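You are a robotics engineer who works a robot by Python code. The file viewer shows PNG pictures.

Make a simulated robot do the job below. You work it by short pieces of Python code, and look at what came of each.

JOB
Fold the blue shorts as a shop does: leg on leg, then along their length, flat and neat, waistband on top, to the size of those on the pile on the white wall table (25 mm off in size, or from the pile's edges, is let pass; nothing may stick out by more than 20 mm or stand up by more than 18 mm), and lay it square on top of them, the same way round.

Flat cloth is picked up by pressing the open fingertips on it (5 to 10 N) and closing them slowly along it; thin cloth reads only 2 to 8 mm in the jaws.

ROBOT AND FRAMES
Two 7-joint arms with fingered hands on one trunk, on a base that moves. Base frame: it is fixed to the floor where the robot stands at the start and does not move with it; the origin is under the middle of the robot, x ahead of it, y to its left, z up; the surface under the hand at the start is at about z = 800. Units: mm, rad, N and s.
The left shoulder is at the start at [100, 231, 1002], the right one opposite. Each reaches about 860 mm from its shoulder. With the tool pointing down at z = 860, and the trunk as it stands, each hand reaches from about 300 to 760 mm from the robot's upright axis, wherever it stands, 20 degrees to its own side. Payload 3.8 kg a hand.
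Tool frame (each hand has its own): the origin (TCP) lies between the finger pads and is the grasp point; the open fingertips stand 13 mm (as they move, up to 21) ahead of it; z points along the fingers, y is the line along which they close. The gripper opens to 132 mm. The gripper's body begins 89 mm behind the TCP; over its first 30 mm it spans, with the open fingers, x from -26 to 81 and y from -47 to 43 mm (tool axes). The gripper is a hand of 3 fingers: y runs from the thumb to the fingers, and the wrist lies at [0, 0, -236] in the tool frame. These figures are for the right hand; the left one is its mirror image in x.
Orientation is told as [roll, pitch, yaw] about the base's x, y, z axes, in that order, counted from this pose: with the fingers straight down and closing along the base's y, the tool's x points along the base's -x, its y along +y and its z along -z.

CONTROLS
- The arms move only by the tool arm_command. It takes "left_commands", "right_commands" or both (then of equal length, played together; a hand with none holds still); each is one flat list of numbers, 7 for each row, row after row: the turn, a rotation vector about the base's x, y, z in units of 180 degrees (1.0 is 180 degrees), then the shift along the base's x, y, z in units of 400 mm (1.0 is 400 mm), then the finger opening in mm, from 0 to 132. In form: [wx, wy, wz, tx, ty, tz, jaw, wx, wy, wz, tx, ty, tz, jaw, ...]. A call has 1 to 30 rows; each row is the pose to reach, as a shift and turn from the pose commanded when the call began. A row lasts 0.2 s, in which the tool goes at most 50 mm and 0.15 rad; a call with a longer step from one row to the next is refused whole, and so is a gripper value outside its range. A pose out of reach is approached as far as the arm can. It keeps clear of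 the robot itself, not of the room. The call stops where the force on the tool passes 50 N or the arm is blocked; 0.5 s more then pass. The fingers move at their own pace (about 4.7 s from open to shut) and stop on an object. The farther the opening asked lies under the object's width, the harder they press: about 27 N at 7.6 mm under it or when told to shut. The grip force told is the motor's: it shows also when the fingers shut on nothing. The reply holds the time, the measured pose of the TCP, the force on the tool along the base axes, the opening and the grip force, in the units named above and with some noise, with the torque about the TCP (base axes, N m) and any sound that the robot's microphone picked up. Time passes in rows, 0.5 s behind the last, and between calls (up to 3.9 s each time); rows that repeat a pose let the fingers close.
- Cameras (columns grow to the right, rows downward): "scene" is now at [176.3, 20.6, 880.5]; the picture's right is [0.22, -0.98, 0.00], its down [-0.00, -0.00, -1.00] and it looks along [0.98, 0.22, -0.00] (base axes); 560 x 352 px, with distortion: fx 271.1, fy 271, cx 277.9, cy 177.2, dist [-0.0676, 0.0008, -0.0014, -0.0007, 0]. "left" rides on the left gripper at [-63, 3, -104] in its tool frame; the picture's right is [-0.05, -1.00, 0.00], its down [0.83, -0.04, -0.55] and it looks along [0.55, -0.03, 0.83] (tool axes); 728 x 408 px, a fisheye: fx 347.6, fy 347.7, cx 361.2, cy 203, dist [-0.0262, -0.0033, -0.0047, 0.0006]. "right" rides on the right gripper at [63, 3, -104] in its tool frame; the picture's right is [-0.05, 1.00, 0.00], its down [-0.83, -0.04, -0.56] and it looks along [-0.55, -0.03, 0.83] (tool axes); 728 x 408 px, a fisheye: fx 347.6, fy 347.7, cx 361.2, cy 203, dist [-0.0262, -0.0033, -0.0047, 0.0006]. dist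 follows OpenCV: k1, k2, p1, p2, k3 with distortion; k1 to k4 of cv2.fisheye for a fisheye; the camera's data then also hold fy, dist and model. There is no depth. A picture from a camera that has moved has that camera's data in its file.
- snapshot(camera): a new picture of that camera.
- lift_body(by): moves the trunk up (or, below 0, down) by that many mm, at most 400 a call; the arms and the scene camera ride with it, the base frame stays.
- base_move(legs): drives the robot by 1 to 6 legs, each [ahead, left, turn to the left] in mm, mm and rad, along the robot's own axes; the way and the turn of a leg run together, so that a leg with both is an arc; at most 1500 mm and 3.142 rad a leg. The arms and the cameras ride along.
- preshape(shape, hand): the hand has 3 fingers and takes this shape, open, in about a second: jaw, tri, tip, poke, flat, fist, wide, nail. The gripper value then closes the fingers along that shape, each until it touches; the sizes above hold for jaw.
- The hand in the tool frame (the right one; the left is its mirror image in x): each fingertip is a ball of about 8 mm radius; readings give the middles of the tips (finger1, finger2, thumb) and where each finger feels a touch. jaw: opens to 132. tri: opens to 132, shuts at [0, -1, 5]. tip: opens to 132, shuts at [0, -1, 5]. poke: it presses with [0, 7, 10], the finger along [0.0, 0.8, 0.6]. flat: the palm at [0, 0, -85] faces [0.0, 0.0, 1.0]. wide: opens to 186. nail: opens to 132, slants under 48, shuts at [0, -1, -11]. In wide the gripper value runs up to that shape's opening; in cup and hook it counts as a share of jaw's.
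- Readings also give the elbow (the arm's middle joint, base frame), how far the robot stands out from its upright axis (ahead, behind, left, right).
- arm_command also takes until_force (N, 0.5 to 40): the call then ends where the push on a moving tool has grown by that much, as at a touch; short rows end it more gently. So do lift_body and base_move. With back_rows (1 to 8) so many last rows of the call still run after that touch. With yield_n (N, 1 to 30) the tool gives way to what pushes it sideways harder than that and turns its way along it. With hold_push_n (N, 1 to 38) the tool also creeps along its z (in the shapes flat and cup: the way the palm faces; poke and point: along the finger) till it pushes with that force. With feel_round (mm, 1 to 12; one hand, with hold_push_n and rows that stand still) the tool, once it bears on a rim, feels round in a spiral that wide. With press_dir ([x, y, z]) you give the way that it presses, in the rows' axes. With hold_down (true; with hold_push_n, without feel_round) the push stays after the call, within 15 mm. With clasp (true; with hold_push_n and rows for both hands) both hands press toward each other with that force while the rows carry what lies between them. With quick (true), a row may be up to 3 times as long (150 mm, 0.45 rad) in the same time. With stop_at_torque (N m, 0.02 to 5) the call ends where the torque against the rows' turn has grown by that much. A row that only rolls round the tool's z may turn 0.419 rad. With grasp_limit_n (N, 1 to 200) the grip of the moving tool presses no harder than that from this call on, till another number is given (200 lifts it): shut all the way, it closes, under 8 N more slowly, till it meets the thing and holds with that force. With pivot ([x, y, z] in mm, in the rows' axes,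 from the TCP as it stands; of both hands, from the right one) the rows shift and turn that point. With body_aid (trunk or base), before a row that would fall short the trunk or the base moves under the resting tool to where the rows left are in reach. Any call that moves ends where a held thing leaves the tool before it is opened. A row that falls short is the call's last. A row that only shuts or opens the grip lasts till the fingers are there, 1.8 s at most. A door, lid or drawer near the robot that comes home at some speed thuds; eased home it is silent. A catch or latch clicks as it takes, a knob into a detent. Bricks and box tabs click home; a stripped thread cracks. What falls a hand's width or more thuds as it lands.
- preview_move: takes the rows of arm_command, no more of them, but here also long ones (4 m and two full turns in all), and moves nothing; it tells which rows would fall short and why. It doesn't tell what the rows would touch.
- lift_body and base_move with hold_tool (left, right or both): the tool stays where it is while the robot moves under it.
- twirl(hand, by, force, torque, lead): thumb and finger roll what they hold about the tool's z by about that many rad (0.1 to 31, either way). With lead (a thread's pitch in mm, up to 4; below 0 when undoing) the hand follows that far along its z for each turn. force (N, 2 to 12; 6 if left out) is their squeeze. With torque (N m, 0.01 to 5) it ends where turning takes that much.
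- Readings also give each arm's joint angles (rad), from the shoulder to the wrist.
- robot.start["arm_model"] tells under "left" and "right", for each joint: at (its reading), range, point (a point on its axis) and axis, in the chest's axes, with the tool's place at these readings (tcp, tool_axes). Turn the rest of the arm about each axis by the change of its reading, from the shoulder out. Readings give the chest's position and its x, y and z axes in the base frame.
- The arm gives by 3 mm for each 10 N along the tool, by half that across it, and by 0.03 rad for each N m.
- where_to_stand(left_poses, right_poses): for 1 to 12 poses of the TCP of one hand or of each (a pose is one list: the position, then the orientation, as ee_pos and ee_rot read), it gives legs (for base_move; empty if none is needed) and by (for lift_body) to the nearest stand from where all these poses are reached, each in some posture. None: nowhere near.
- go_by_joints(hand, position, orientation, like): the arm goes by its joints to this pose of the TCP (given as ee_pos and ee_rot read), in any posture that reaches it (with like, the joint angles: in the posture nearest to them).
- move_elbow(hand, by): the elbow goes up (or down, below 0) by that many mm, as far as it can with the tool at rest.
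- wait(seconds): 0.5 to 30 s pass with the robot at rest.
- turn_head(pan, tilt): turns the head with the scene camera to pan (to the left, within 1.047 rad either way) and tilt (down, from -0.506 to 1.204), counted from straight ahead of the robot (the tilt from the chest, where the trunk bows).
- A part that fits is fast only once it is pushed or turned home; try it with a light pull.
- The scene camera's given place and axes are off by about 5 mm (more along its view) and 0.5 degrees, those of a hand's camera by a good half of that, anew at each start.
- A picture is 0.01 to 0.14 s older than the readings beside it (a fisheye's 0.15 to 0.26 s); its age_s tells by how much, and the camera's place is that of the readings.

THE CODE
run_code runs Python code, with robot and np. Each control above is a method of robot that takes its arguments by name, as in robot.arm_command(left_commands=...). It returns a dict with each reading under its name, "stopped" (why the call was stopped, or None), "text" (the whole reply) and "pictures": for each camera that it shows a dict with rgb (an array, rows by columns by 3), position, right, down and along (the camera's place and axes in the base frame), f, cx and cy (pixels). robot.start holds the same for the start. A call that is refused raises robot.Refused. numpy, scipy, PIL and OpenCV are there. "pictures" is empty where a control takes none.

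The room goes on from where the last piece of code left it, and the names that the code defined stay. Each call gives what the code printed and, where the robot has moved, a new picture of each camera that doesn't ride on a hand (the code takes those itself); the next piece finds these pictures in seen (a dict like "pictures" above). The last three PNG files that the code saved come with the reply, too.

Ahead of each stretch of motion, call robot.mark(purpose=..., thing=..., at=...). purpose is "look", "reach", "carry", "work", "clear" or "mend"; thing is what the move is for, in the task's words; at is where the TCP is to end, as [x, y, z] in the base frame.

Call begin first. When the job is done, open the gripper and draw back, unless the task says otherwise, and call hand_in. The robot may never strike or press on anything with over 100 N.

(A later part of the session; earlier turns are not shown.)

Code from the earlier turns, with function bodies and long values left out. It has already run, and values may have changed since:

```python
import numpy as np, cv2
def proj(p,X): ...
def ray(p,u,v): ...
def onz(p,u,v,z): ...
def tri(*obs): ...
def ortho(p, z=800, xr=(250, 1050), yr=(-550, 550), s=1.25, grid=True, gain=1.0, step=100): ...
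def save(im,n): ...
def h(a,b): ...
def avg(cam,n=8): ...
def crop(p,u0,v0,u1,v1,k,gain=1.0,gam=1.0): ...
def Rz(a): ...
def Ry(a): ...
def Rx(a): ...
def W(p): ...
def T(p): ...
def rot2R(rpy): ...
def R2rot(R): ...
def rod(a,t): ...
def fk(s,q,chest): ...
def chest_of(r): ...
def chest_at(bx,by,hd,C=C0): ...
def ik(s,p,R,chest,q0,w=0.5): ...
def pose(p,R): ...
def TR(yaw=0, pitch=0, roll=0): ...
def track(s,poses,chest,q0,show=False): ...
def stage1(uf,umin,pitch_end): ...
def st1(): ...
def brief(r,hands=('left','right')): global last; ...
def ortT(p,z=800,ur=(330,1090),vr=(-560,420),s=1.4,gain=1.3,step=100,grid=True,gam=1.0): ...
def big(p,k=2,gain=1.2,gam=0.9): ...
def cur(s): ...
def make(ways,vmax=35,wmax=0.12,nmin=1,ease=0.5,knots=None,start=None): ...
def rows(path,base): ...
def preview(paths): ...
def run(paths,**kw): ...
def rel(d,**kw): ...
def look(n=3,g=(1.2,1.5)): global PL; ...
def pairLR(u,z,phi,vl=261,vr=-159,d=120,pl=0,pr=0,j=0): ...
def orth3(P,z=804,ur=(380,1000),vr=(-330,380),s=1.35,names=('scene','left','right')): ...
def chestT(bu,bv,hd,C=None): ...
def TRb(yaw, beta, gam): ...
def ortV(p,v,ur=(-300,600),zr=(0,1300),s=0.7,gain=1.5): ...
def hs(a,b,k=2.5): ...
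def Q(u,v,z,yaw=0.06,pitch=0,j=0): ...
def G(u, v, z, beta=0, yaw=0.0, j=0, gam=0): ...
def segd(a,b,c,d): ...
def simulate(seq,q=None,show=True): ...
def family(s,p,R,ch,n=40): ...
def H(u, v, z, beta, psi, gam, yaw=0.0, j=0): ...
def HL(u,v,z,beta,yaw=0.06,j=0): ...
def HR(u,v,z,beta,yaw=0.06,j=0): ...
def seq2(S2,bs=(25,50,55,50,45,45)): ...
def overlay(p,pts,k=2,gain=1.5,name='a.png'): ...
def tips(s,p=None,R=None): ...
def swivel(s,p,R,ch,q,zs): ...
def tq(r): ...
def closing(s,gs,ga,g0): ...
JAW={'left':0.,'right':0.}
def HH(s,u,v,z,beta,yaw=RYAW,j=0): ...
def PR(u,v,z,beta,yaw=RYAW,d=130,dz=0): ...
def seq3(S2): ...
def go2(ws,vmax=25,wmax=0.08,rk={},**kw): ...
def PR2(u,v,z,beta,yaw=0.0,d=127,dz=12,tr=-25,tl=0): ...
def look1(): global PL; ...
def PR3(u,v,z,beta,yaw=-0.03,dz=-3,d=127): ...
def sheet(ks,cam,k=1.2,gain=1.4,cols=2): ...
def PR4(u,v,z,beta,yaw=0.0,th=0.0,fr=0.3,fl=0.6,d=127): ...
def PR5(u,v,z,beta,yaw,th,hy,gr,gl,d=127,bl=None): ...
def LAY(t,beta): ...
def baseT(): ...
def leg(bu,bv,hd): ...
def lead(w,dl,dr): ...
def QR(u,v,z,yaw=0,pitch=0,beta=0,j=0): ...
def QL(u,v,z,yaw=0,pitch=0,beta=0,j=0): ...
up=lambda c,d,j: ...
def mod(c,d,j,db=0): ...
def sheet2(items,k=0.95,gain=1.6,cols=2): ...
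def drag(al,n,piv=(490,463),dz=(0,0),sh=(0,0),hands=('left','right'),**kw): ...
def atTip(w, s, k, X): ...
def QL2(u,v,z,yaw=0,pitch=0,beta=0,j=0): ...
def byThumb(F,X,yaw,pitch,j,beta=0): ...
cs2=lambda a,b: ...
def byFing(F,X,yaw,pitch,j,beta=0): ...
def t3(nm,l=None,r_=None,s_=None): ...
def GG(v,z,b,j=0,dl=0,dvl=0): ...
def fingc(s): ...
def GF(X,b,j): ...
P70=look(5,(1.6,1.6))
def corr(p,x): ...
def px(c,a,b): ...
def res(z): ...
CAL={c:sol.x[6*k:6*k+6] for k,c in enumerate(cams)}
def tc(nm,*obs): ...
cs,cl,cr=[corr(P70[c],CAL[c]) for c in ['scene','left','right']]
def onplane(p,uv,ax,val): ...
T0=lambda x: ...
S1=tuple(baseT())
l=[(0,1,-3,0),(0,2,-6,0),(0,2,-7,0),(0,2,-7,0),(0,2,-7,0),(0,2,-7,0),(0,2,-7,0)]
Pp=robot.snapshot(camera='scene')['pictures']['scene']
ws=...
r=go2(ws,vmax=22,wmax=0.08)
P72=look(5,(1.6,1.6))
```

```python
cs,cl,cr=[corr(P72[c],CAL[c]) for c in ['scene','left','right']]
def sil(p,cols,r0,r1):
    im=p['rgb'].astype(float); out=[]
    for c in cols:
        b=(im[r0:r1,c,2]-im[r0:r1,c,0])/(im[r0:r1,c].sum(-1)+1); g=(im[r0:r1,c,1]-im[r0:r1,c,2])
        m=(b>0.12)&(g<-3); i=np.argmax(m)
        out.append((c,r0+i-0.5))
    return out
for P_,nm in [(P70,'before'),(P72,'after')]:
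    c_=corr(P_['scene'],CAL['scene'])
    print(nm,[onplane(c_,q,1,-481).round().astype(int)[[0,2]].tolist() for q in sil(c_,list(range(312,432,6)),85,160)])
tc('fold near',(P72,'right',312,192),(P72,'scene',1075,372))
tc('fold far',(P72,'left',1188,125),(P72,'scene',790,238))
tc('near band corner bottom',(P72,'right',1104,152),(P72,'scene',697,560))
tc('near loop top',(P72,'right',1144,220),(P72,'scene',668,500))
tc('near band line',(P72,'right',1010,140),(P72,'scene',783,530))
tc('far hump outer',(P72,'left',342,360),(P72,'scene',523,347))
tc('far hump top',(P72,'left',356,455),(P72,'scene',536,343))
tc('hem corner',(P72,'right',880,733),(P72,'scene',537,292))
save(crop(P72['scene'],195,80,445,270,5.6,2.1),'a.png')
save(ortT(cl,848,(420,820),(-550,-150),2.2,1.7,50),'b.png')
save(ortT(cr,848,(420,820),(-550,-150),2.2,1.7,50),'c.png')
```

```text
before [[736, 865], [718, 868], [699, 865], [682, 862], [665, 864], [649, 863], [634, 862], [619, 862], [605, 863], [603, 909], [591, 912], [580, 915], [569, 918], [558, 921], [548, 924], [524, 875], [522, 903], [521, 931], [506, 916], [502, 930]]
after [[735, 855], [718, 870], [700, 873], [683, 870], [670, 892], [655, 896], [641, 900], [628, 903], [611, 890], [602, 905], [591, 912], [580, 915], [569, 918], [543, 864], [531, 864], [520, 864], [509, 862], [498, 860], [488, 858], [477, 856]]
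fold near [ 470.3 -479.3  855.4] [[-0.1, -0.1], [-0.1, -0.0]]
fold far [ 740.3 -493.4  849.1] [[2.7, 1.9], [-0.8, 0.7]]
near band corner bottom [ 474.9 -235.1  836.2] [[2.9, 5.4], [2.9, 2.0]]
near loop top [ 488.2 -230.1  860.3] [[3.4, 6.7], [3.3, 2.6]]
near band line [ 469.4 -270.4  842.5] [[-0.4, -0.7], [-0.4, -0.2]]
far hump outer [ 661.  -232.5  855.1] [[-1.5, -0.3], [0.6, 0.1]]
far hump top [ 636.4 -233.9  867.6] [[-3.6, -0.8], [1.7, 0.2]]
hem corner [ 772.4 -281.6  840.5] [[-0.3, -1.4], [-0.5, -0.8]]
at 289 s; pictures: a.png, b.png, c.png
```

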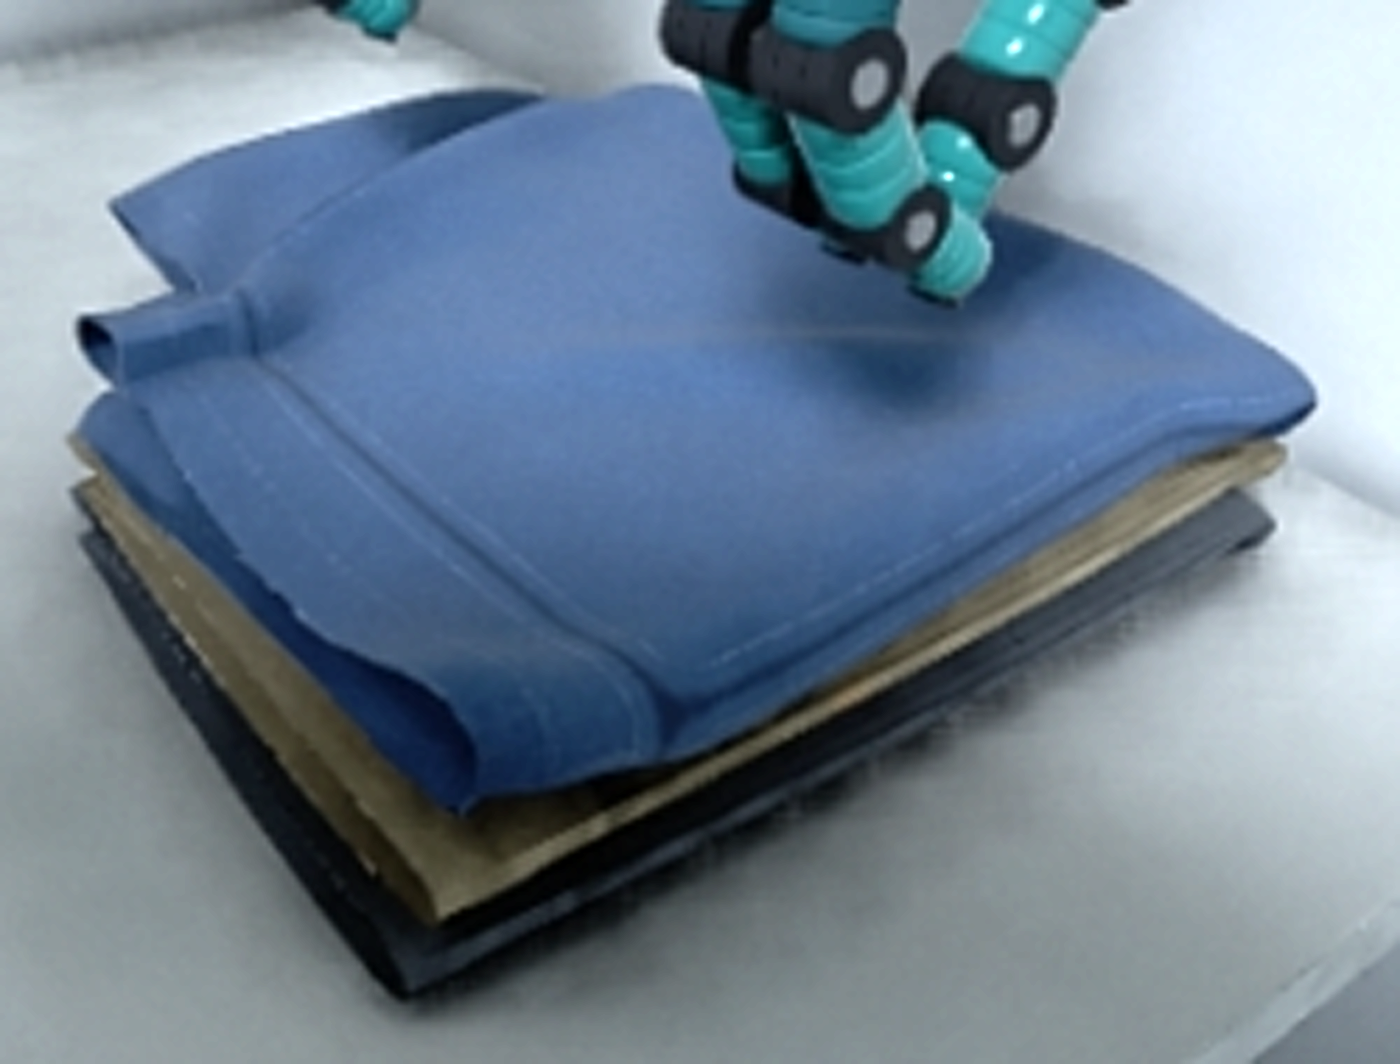

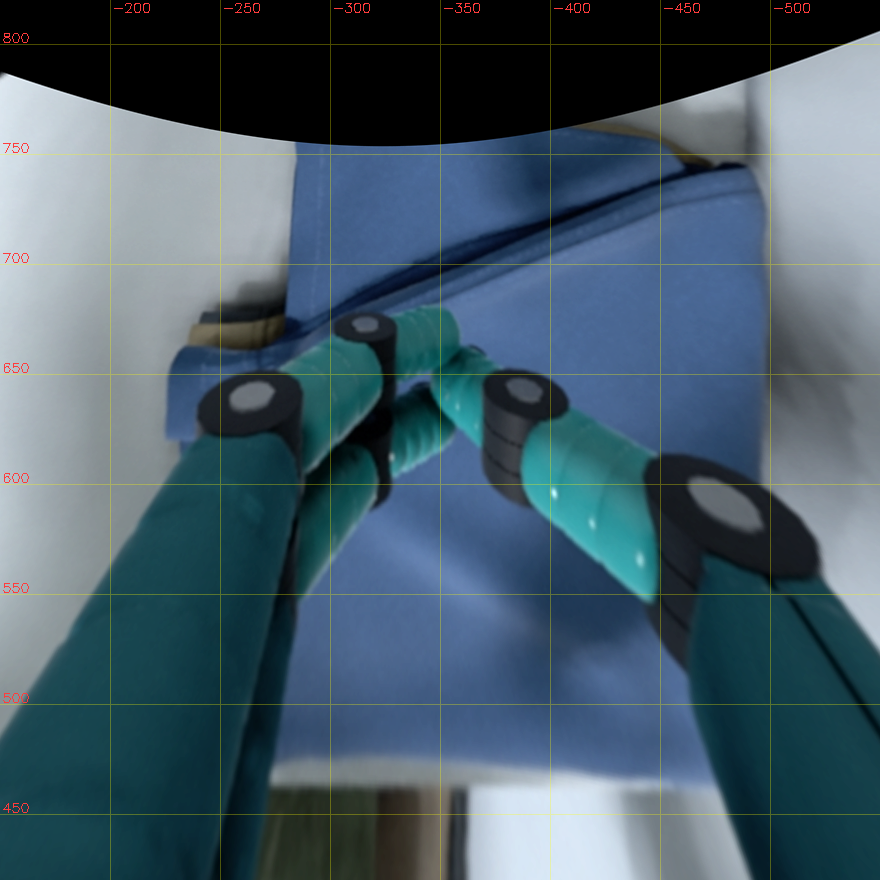

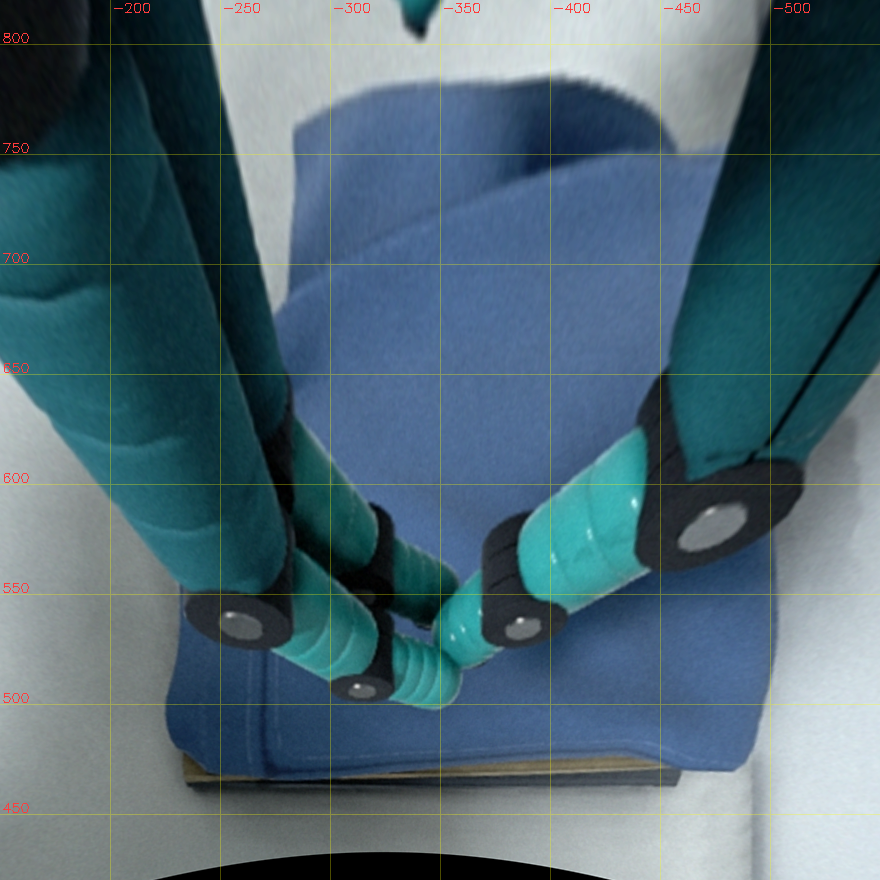

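```python
robot.mark(purpose="work",thing="waistband ends of the blue shorts (press them flat)",at=W([486,-243,850]).tolist())
ws=[(G(660,-268,912,1,0,0),G(488,-266,912,1,0,0)),(G(646,-244,886,0,0,0),G(487,-243,886,0,0,0)),(G(649,-244,860,0,0,0),G(485,-243,860,0,0,0))]
r=go2(ws,vmax=18,wmax=0.06); tq(r)
l=[(0,0,-3,0),(0,0,-6,0)]+[(0,0,-7,0)]*5
r=rel({'left':l,'right':l},hold_push_n=15); tq(r)
P73=look(2,(1.6,1.6))
```

```text
t 292.0 stopped None
  left T [ 648.8 -244.   859.9] z_ax [-0.0, -0.0, -1.0] y_ax [-0.0, 1.0, -0.0] F [ 0.6  0.1 -0.4] gap 0.0 grip 6.3 elb [ 701.2   34.8 1191.9]
     q [1.58, 1.1, -1.54, 1.71, -1.54, 1.24, 0.29] tips [[-12.6, 2.2, 5.3], [12.8, 3.1, 3.4], [-0.2, -4.9, 2.8]]
  right T [ 485.  -242.   859.5] z_ax [-0.0, 0.0, -1.0] y_ax [0.0, 1.0, 0.0] F [ 0.5 -0.2  0.1] gap 0.0 grip 5.7 elb [ 264.1 -360.7 1258.1]
     q [2.09, 0.26, -1.91, 1.54, -1.2, 0.96, 2.17] tips [[12.2, 1.9, 4.9], [-11.6, 0.7, 4.8], [-0.2, -6.5, 4.5]]
  base T [171.9   4.1] -0.915 chest [ 173.3    6.9 1167.4] pitch 0.213 out [540.0, 280.0, 520.0, 310.0] trunk [-462.0, 20.0]
   ["left joints allow a turn about the tool's z of: [3.142, -2.618]", "right joints allow a turn about the tool's z of: [1.745, -5.236]"]
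left tool F [-0.6  0.1  0.4] tool M (Ncm) [ 0.2  6.1 -0. ] tip bottoms z [846.6, 848.5, 849.1]
right tool F [-0.5 -0.2 -0.1] tool M (Ncm) [-2.3  9.8  1. ] tip bottoms z [846.6, 846.7, 847.0]
t 293.5 stopped None
  left T [ 648.2 -245.1  850.7] z_ax [-0.0, -0.01, -1.0] y_ax [-0.0, 1.0, -0.01] F [ 2.3  0.4 13.8] gap 0.0 grip 5.6 elb [ 701.    33.7 1185.9]
     q [1.57, 1.09, -1.54, 1.7, -1.56, 1.22, 0.29] tips [[-12.4, -0.5, 2.6], [12.8, 3.1, 3.4], [0.1, -3.5, 3.0]]
  right T [ 485.4 -241.9  850.7] z_ax [0.0, -0.0, -1.0] y_ax [0.0, 1.0, -0.0] F [-1.4 -1.  13.1] gap 0.0 grip 6.1 elb [ 266.1 -359.8 1252. ]
     q [2.08, 0.25, -1.92, 1.53, -1.22, 0.94, 2.18] tips [[12.4, 0.8, 4.6], [-12.7, 0.2, 4.2], [0.0, -5.1, 2.5]]
  base T [171.9   4.1] -0.915 chest [ 171.9    7.6 1167.2] pitch 0.212 out [540.0, 280.0, 510.0, 310.0] trunk [-462.0, 20.0]
   ['left_mean force: [2.06, 1.1, 17.24]', 'right_mean force: [-1.6, -1.38, 17.75]', "left joints allow a turn about the tool's z of: [3.142, -2.618]", "right joints allow a turn about the tool's z of: [1.571, -5.236]"]
left tool F [ -2.2   0.3 -13.8] tool M (Ncm) [-0.1  8.1  1.9] tip bottoms z [840.1, 839.3, 839.7]
right tool F [  1.4  -1.1 -13.1] tool M (Ncm) [ 5.4  4.7 -2. ] tip bottoms z [838.1, 838.5, 840.2]
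at 294 s; pictures: scene, a.png, b.png, c.png
```

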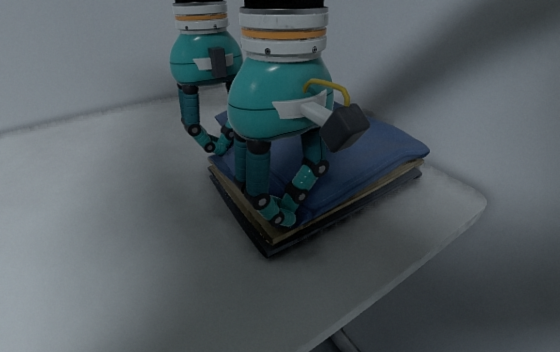

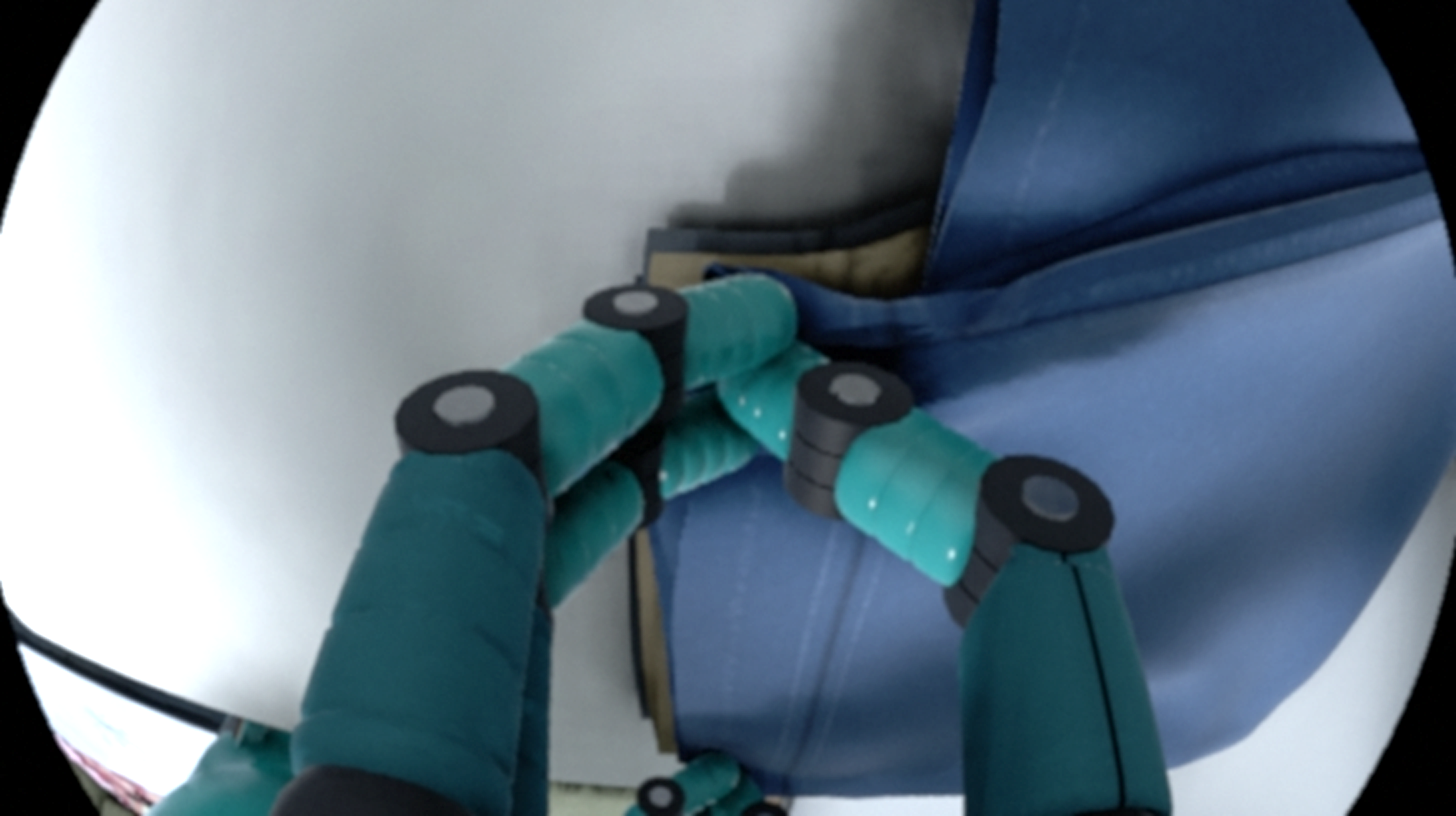

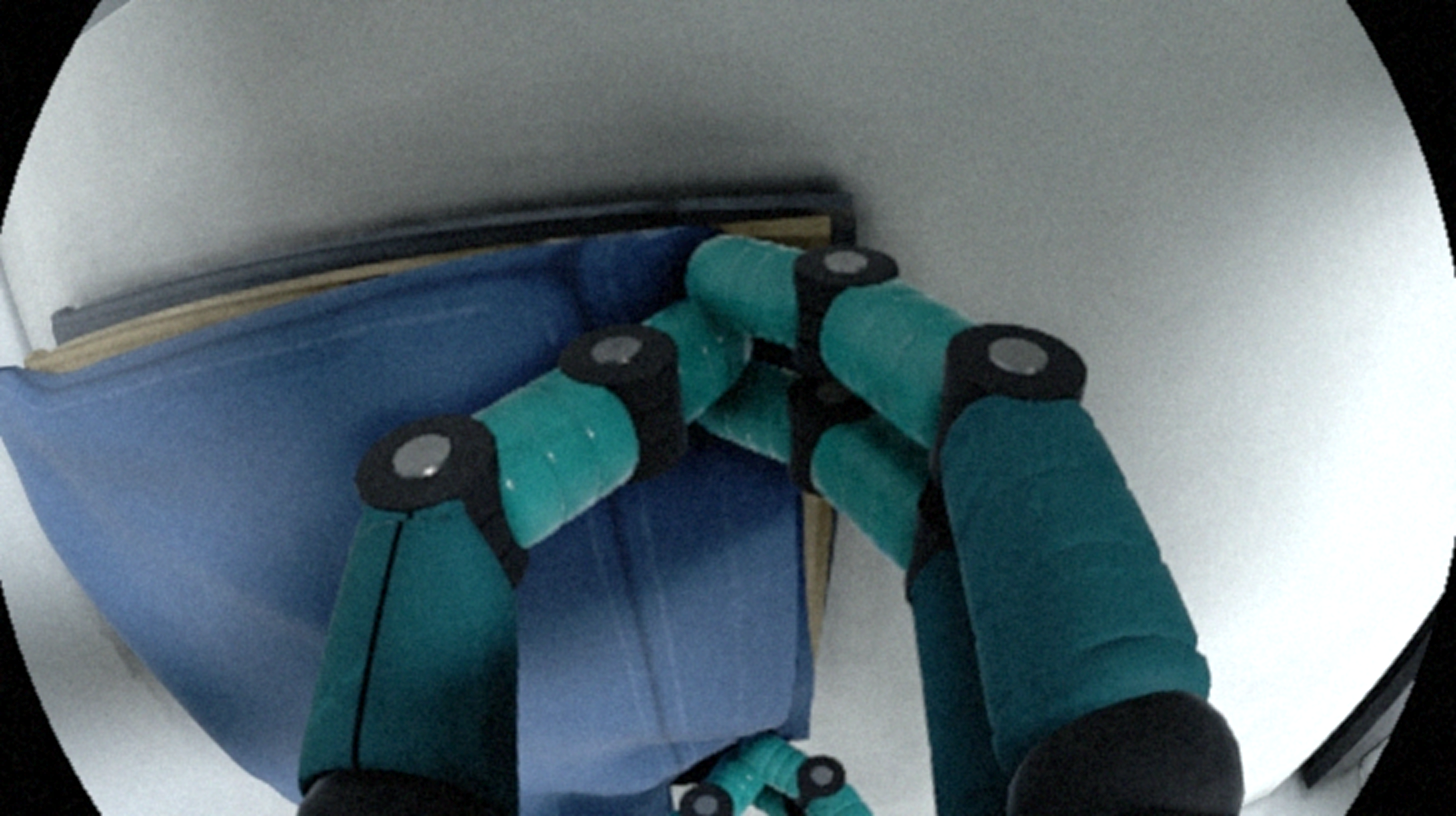

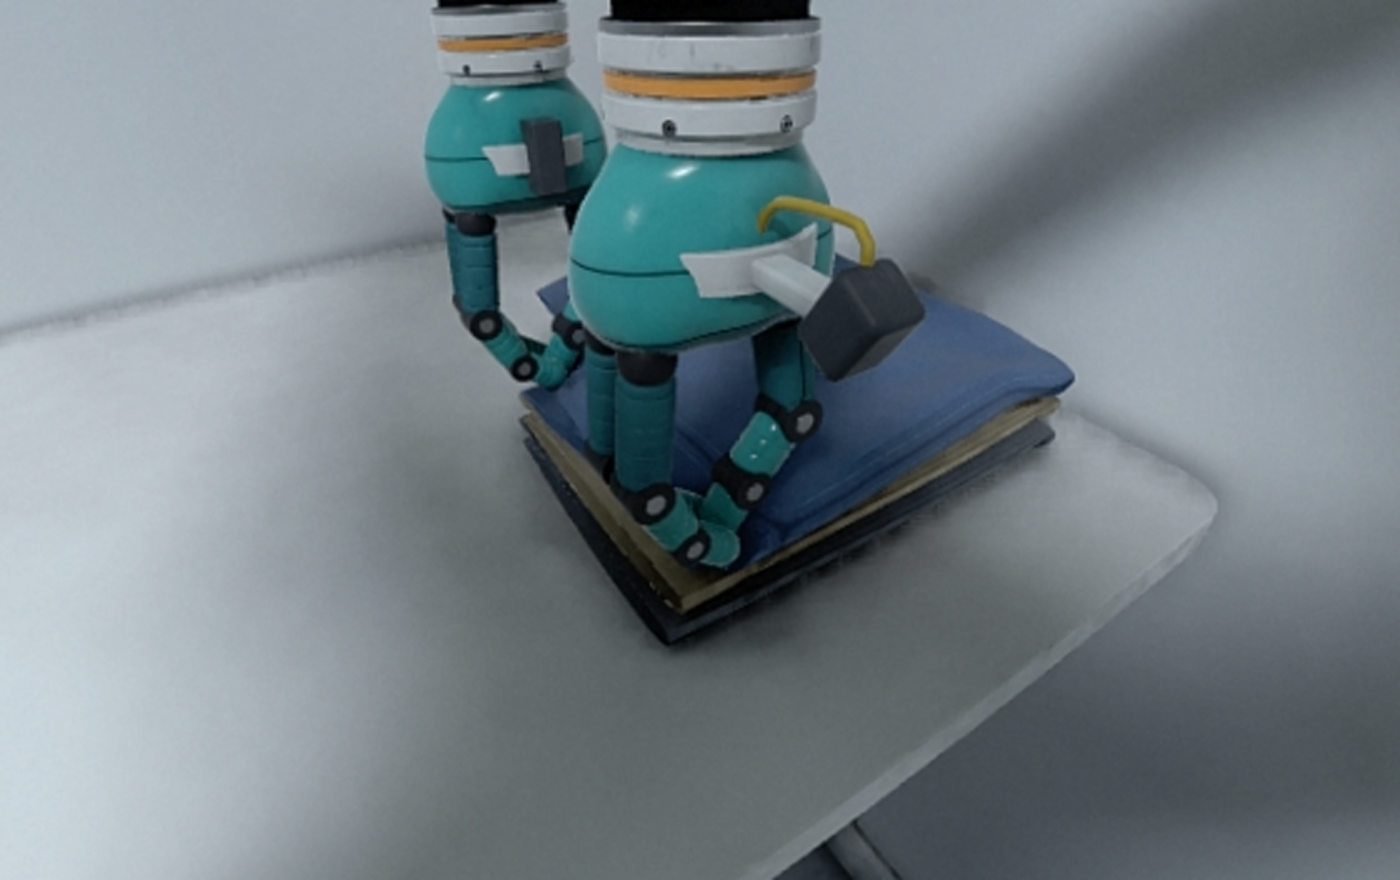

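```python
robot.mark(purpose="reach",thing="middle of the fold of the blue shorts",at=W([545,-478,880]).tolist())
ws=[(G(649,-245,885,0,0,0),G(485,-242,885,0,0,0)),(G(662,-320,925,8,0,0),G(508,-320,925,8,0,0)),(G(676,-440,920,22,0,0),G(540,-440,920,22,0,0))]
print(simulate([(S1,)+w for w in ws]+[(S1,G(676,-480,860,27,0),G(545,-480,860,27,0))]))
r=go2(ws,vmax=24,wmax=0.08); tq(r)
P74=look(5,(1.6,1.6))
save(crop(P74['scene'],195,80,445,270,5.6,2.1),'c.png')
```

```text
[171.93, 4.09, -0.92] [ 485. -242.  885.] err 0 0 L [1.6, 1.1, -1.5, 1.7, -1.5, 1.3, 0.3] R [2.1, 0.3, -1.9, 1.6, -1.2, 1.0, 2.2] elbR [ 260. -364. 1275.] elbL [ 702.   38. 1202.] dd 164
[171.93, 4.09, -0.92] [ 508. -320.  925.] err 0 0 L [1.7, 1.0, -1.5, 1.5, -1.5, 1.3, 0.2] R [2.2, 0.3, -1.9, 1.4, -1.2, 1.1, 2.0] elbR [ 252. -366. 1292.] elbL [ 693.    6. 1208.] dd 154
[171.93, 4.09, -0.92] [ 540. -440.  920.] err 0 0 L [1.6, 0.8, -1.4, 1.2, -1.5, 1.0, 0.1] R [2.1, 0.3, -2.0, 1.1, -1.3, 1.2, 1.9] elbR [ 268. -359. 1263.] elbL [ 665.  -55. 1178.] dd 136
[171.93, 4.09, -0.92] [ 545. -480.  860.] err 0 0 L [1.6, 0.7, -1.4, 1.0, -1.6, 0.9, -0.0] R [2.0, 0.2, -2.1, 1.0, -1.4, 1.1, 1.9] elbR [ 281. -354. 1211.] elbL [ 642.  -83. 1134.] dd 130
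{'e': np.float64(0.0002702304695053828), 'ev': np.float64(-366.06087157512195), 'q6': np.float64(1.1581590101944141), 'dd': np.float64(130.38980503743574)}
t 297.4 stopped None
  left T [ 676.1 -438.5  914.3] z_ax [-0.0, -0.36, -0.93] y_ax [0.01, 0.93, -0.36] F [ 0.8 -0.3 -1.1] gap 0.0 grip 3.0 elb [ 663.2  -56.2 1173. ]
     q [1.62, 0.79, -1.38, 1.16, -1.54, 1.06, 0.05] tips [[-11.6, 2.2, 4.1], [12.1, 2.8, 4.8], [0.1, -6.4, 1.7]]
  right T [ 539.7 -440.3  914.8] z_ax [-0.0, -0.37, -0.93] y_ax [-0.01, 0.93, -0.37] F [-0.  -0.2  0.3] gap 0.0 grip 3.3 elb [ 267.7 -356.  1257.2]
     q [2.1, 0.24, -2.02, 1.09, -1.32, 1.16, 1.85] tips [[11.3, 1.7, 5.0], [-12.0, 1.5, 4.0], [0.3, -6.6, 2.9]]
  base T [171.8   4.1] -0.915 chest [ 173.2    6.8 1167.5] pitch 0.213 out [690.0, 280.0, 420.0, 310.0] trunk [-462.0, 20.0]
   ["left joints allow a turn about the tool's z of: [2.967, -2.967]", "right joints allow a turn about the tool's z of: [1.222, -4.887]"]
left tool F [-0.8  0.1  1.1] tool M (Ncm) [ 2.6 14.6  6.1] tip bottoms z [901.7, 900.8, 907.0]
right tool F [ 0.  -0.3 -0.2] tool M (Ncm) [-1.9 -0.4  2.3] tip bottoms z [901.6, 902.5, 906.6]
at 297 s; pictures: scene, a.png, b.png, c.png
```

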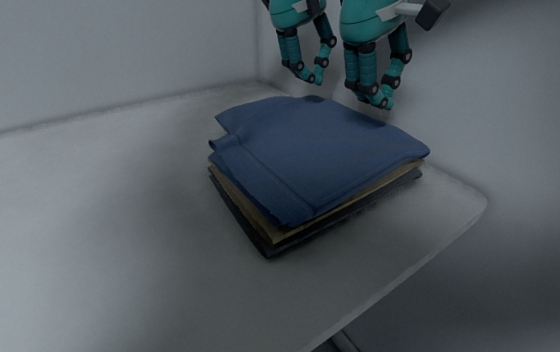

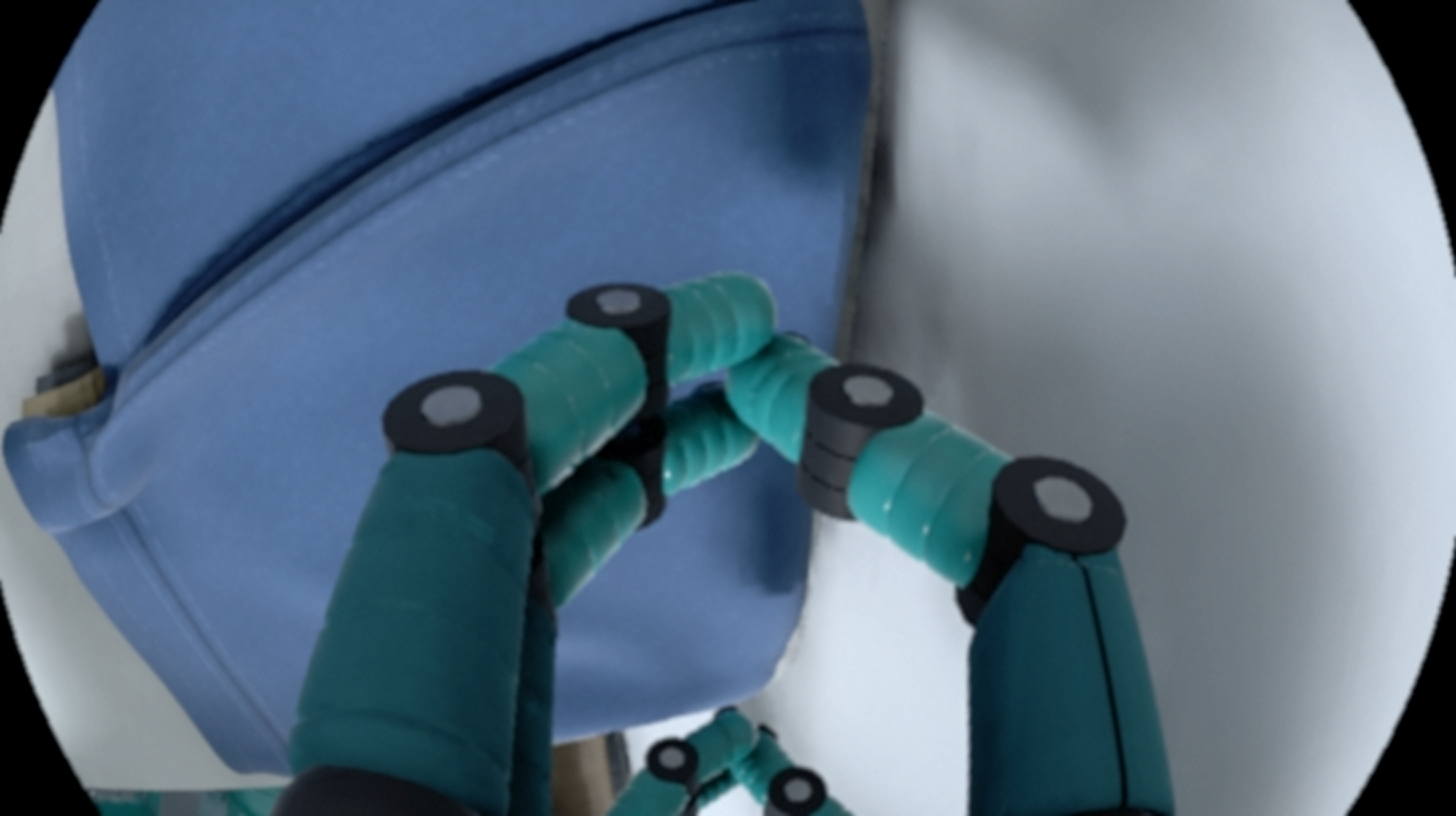

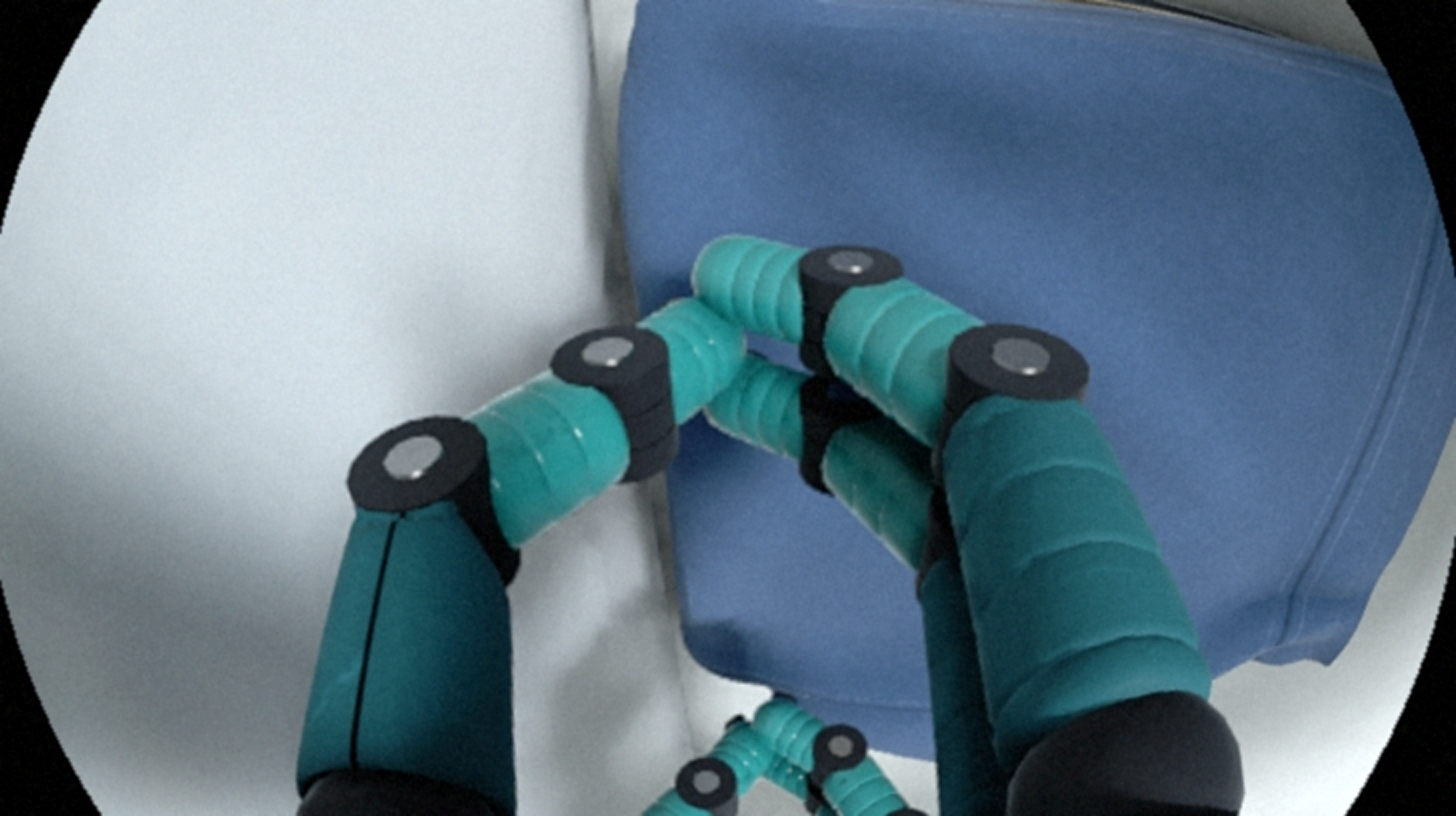

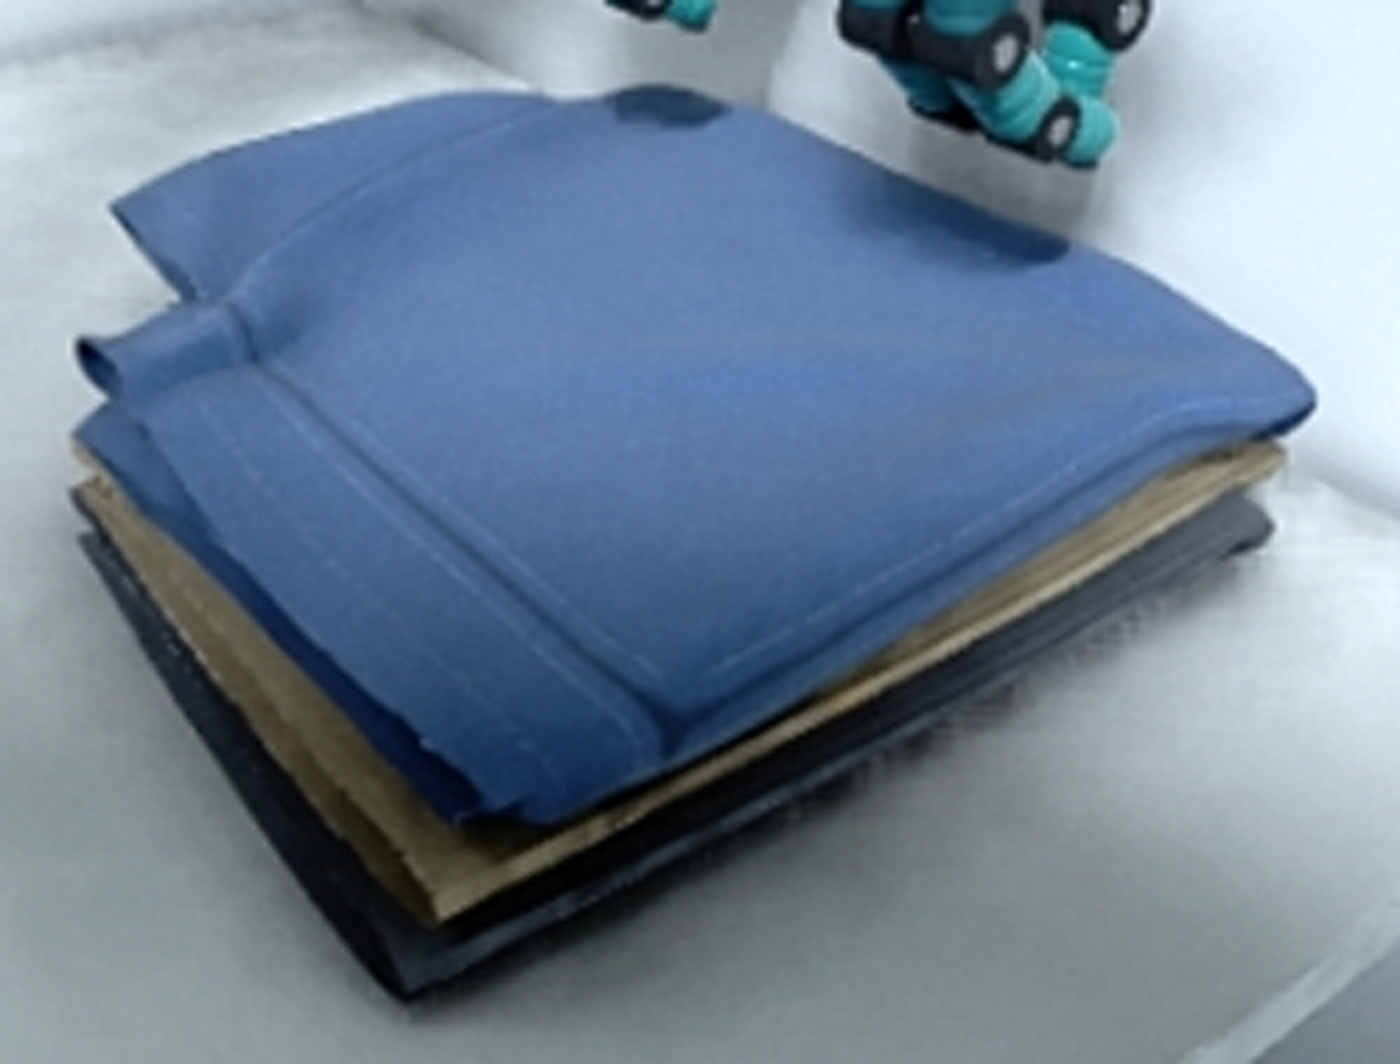

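```python
cs,cl,cr=[corr(P74[c],CAL[c]) for c in ['scene','left','right']]
z2=lambda x,y:((x+0.5)/5.6-0.5+195,(y+0.5)/5.6-0.5+80)
def S25(x,y):
    a,b=z2(x,y); return (a+0.5)*2.5-0.5,(b+0.5)*2.5-0.5
tc('far hump outer',(P74,'left',6,432),(P74,'right',1328,667),(P74,'scene',*S25(80,340)))
tc('far hump outer RS',(P74,'right',1328,667),(P74,'scene',*S25(80,340)))
tc('far hump top',(P74,'left',48,532),(P74,'scene',*S25(108,352)))
tc('band line top',(P74,'left',100,495),(P74,'scene',*S25(232,308)))
tc('band root',(P74,'left',122,515),(P74,'right',1296,598),(P74,'scene',*S25(250,360)))
tc('near waist corner',(P74,'left',240,772),(P74,'scene',*S25(490,812)))
print([onplane(cs,q,1,-482).round().astype(int)[[0,2]].tolist() for q in sil(cs,list(range(306,432,6)),88,160)])
# height of the flat middle from the waistband seam seen by two cameras
def line3(pa_,ptsa,pb,ptsb):
    B=np.array([np.interp(np.linspace(0,len(ptsb)-1,200),range(len(ptsb)),np.array(ptsb)[:,k]) for k in (0,1)]).T
    for a in ptsa:
        best=min((tri((pa_,*a),(pb,*b)) for b in B),key=lambda o:np.abs(o[1]).sum())
        print(T(best[0]).round(1),np.abs(best[1]).sum())
line3(cs,[z2(330,425),z2(450,525),z2(570,635)],cr,[h(*q) for q in [(1296,598),(1340,505),(1380,405),(1412,310),(1437,215)]])
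```

```text
far hump outer [ 663.9 -233.2  850.6] [[-5.8, 3.4], [-2.9, -2.9], [0.9, 0.4]]
far hump outer RS [ 662.8 -231.3  853.2] [[-0.0, -1.1], [-0.3, -0.5]]
far hump top [ 634.3 -235.6  857.4] [[-8.5, -0.1], [4.7, 1.9]]
band line top [ 643.5 -270.6  857.9] [[-5.3, -0.7], [2.4, 0.7]]
band root [ 630.9 -268.7  850.5] [[-6.0, -1.0], [-0.1, -2.5], [2.3, -0.3]]
near waist corner [ 472.2 -234.2  841.1] [[-0.2, -0.1], [0.2, 0.0]]
[[756, 847], [736, 855], [718, 858], [699, 858], [682, 861], [666, 862], [650, 861], [634, 860], [627, 897], [615, 902], [602, 905], [589, 901], [578, 908], [568, 914], [557, 913], [532, 864], [520, 862], [509, 860], [498, 858], [488, 858], [478, 856]]
[ 596.3 -269.3  847.9] 0.4
[ 545.6 -271.8  846.9] 0.1
[ 499.8 -271.2  847.1] 0.30000000000000004
at 297 s; pictures: none, as the robot has not moved
```

```python
robot.mark(purpose="work",thing="fold of the blue shorts (press it flat)",at=W([545,-480,854]).tolist())
ws=[(G(674,-474,892,26,0,0),G(544,-474,892,26,0,0)),(G(674,-481,864,26,0,0),G(545,-481,864,26,0,0))]
r=go2(ws,vmax=12,wmax=0.05); tq(r)
l=[(0,0,-3,0),(0,0,-5,0)]+[(0,0,-6,0)]*4
r=rel({'left':l,'right':l},hold_push_n=14,press_dir=[0,0,-1]); tq(r)
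ws=[(G(676,-479,892,26,0,0),G(547,-479,892,26,0,0)),(G(725,-455,925,22,0,0),G(590,-470,905,25,0,0))]
r=go2(ws,vmax=16,wmax=0.05); tq(r)
P75=look(5,(1.6,1.6))
save(crop(P75['scene'],195,80,445,270,5.6,2.1),'c.png')
cs=corr(P75['scene'],CAL['scene'])
```

```text
t 299.5 stopped None
  left T [ 674.3 -480.6  864.4] z_ax [-0.0, -0.44, -0.9] y_ax [-0.0, 0.9, -0.44] F [ 0.6 -0.1 -1.1] gap 0.0 grip 5.7 elb [ 638.2  -86.2 1134. ]
     q [1.55, 0.64, -1.36, 0.95, -1.56, 0.92, -0.03] tips [[-11.4, 1.8, 5.5], [12.4, 3.0, 3.6], [-0.4, -5.4, 3.9]]
  right T [ 544.9 -481.   863.6] z_ax [-0.0, -0.43, -0.9] y_ax [0.0, 0.9, -0.43] F [ 0.1 -0.   0.3] gap 0.0 grip 6.2 elb [ 278.2 -353.5 1207. ]
     q [1.98, 0.16, -2.08, 0.91, -1.39, 1.11, 1.81] tips [[12.2, 1.9, 4.0], [-12.7, 0.5, 4.0], [0.3, -6.6, 2.9]]
  base T [171.9   4.1] -0.915 chest [ 173.1    7.1 1167.6] pitch 0.213 out [720.0, 280.0, 390.0, 310.0] trunk [-462.0, 20.0]
   ["left joints allow a turn about the tool's z of: [2.967, -2.967]", "right joints allow a turn about the tool's z of: [1.222, -4.712]"]
left tool F [-0.6  0.4  1. ] tool M (Ncm) [ 6.7 13.3  4.6] tip bottoms z [850.6, 851.9, 855.3]
right tool F [-0.1 -0.1 -0.3] tool M (Ncm) [-0.   0.9  1.8] tip bottoms z [851.2, 851.8, 855.9]
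t 300.9 stopped None
  left T [ 673.3 -481.5  848.5] z_ax [-0.0, -0.44, -0.9] y_ax [-0.0, 0.9, -0.44] F [ 0.3 -0.2 13.6] gap 0.0 grip 6.1 elb [ 632.7  -89.5 1123.9]
     q [1.52, 0.61, -1.36, 0.9, -1.56, 0.9, -0.06] tips [[-12.5, -0.6, 3.2], [11.4, -0.1, 3.4], [0.4, -5.6, 3.5]]
  right T [ 545.1 -480.3  849.3] z_ax [0.0, -0.44, -0.9] y_ax [0.0, 0.9, -0.44] F [ 0.6  0.3 14.4] gap 0.0 grip 5.5 elb [ 280.3 -351.8 1193.9]
     q [1.94, 0.14, -2.09, 0.87, -1.4, 1.1, 1.81] tips [[12.5, -0.6, 2.7], [-12.7, -0.9, 4.6], [-0.5, -7.4, 4.2]]
  base T [171.8   4.1] -0.915 chest [ 171.3    8.9 1167.5] pitch 0.21 out [720.0, 280.0, 380.0, 310.0] trunk [-462.0, 20.0]
   ['left_mean force: [0.89, -0.88, 11.16]', 'right_mean force: [-0.08, 0.62, 14.17]', "left joints allow a turn about the tool's z of: [2.967, -2.967]", "right joints allow a turn about the tool's z of: [1.222, -4.712]"]
left tool F [ -0.2  -6.3 -12.1] tool M (Ncm) [-6.5 14.5  3.9] tip bottoms z [837.9, 837.5, 839.9]
right tool F [ -0.7  -6.  -13.1] tool M (Ncm) [-2.6  6.   1.5] tip bottoms z [839.1, 837.6, 840.8]
t 303.9 stopped None
  left T [ 726.9 -453.9  917.7] z_ax [-0.0, -0.37, -0.93] y_ax [-0.0, 0.93, -0.37] F [ 0.9 -0.4 -0.8] gap 0.0 grip 3.3 elb [ 646.   -79.1 1163. ]
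     q [1.62, 0.7, -1.32, 0.84, -1.47, 1.11, -0.2] tips [[-12.0, 2.5, 5.2], [12.2, 2.4, 5.5], [0.7, -5.8, 2.8]]
  right T [ 590.1 -470.6  899.2] z_ax [-0.0, -0.42, -0.91] y_ax [-0.0, 0.91, -0.42] F [-0.  -0.1  0. ] gap 0.0 grip 2.9 elb [ 306.  -307.7 1178. ]
     q [1.94, -0.02, -2.0, 0.48, -1.32, 1.26, 1.56] tips [[12.6, 2.5, 4.9], [-12.8, 2.9, 4.9], [0.5, -4.2, 2.8]]
  base T [171.9   4.1] -0.915 chest [ 173.2    6.8 1167.3] pitch 0.213 out [740.0, 280.0, 390.0, 320.0] trunk [-462.0, 20.0]
   ["left joints allow a turn about the tool's z of: [2.793, -3.142]", "right joints allow a turn about the tool's z of: [1.396, -4.538]"]
left tool F [-0.9 -0.1  0.9] tool M (Ncm) [-2.4 13.7  5.3] tip bottoms z [903.9, 903.7, 909.3]
right tool F [ 0.  -0.1  0. ] tool M (Ncm) [ 0.1 -0.5  1.3] tip bottoms z [885.8, 885.5, 890.4]
at 306 s; pictures: scene, a.png, b.png, c.png
```

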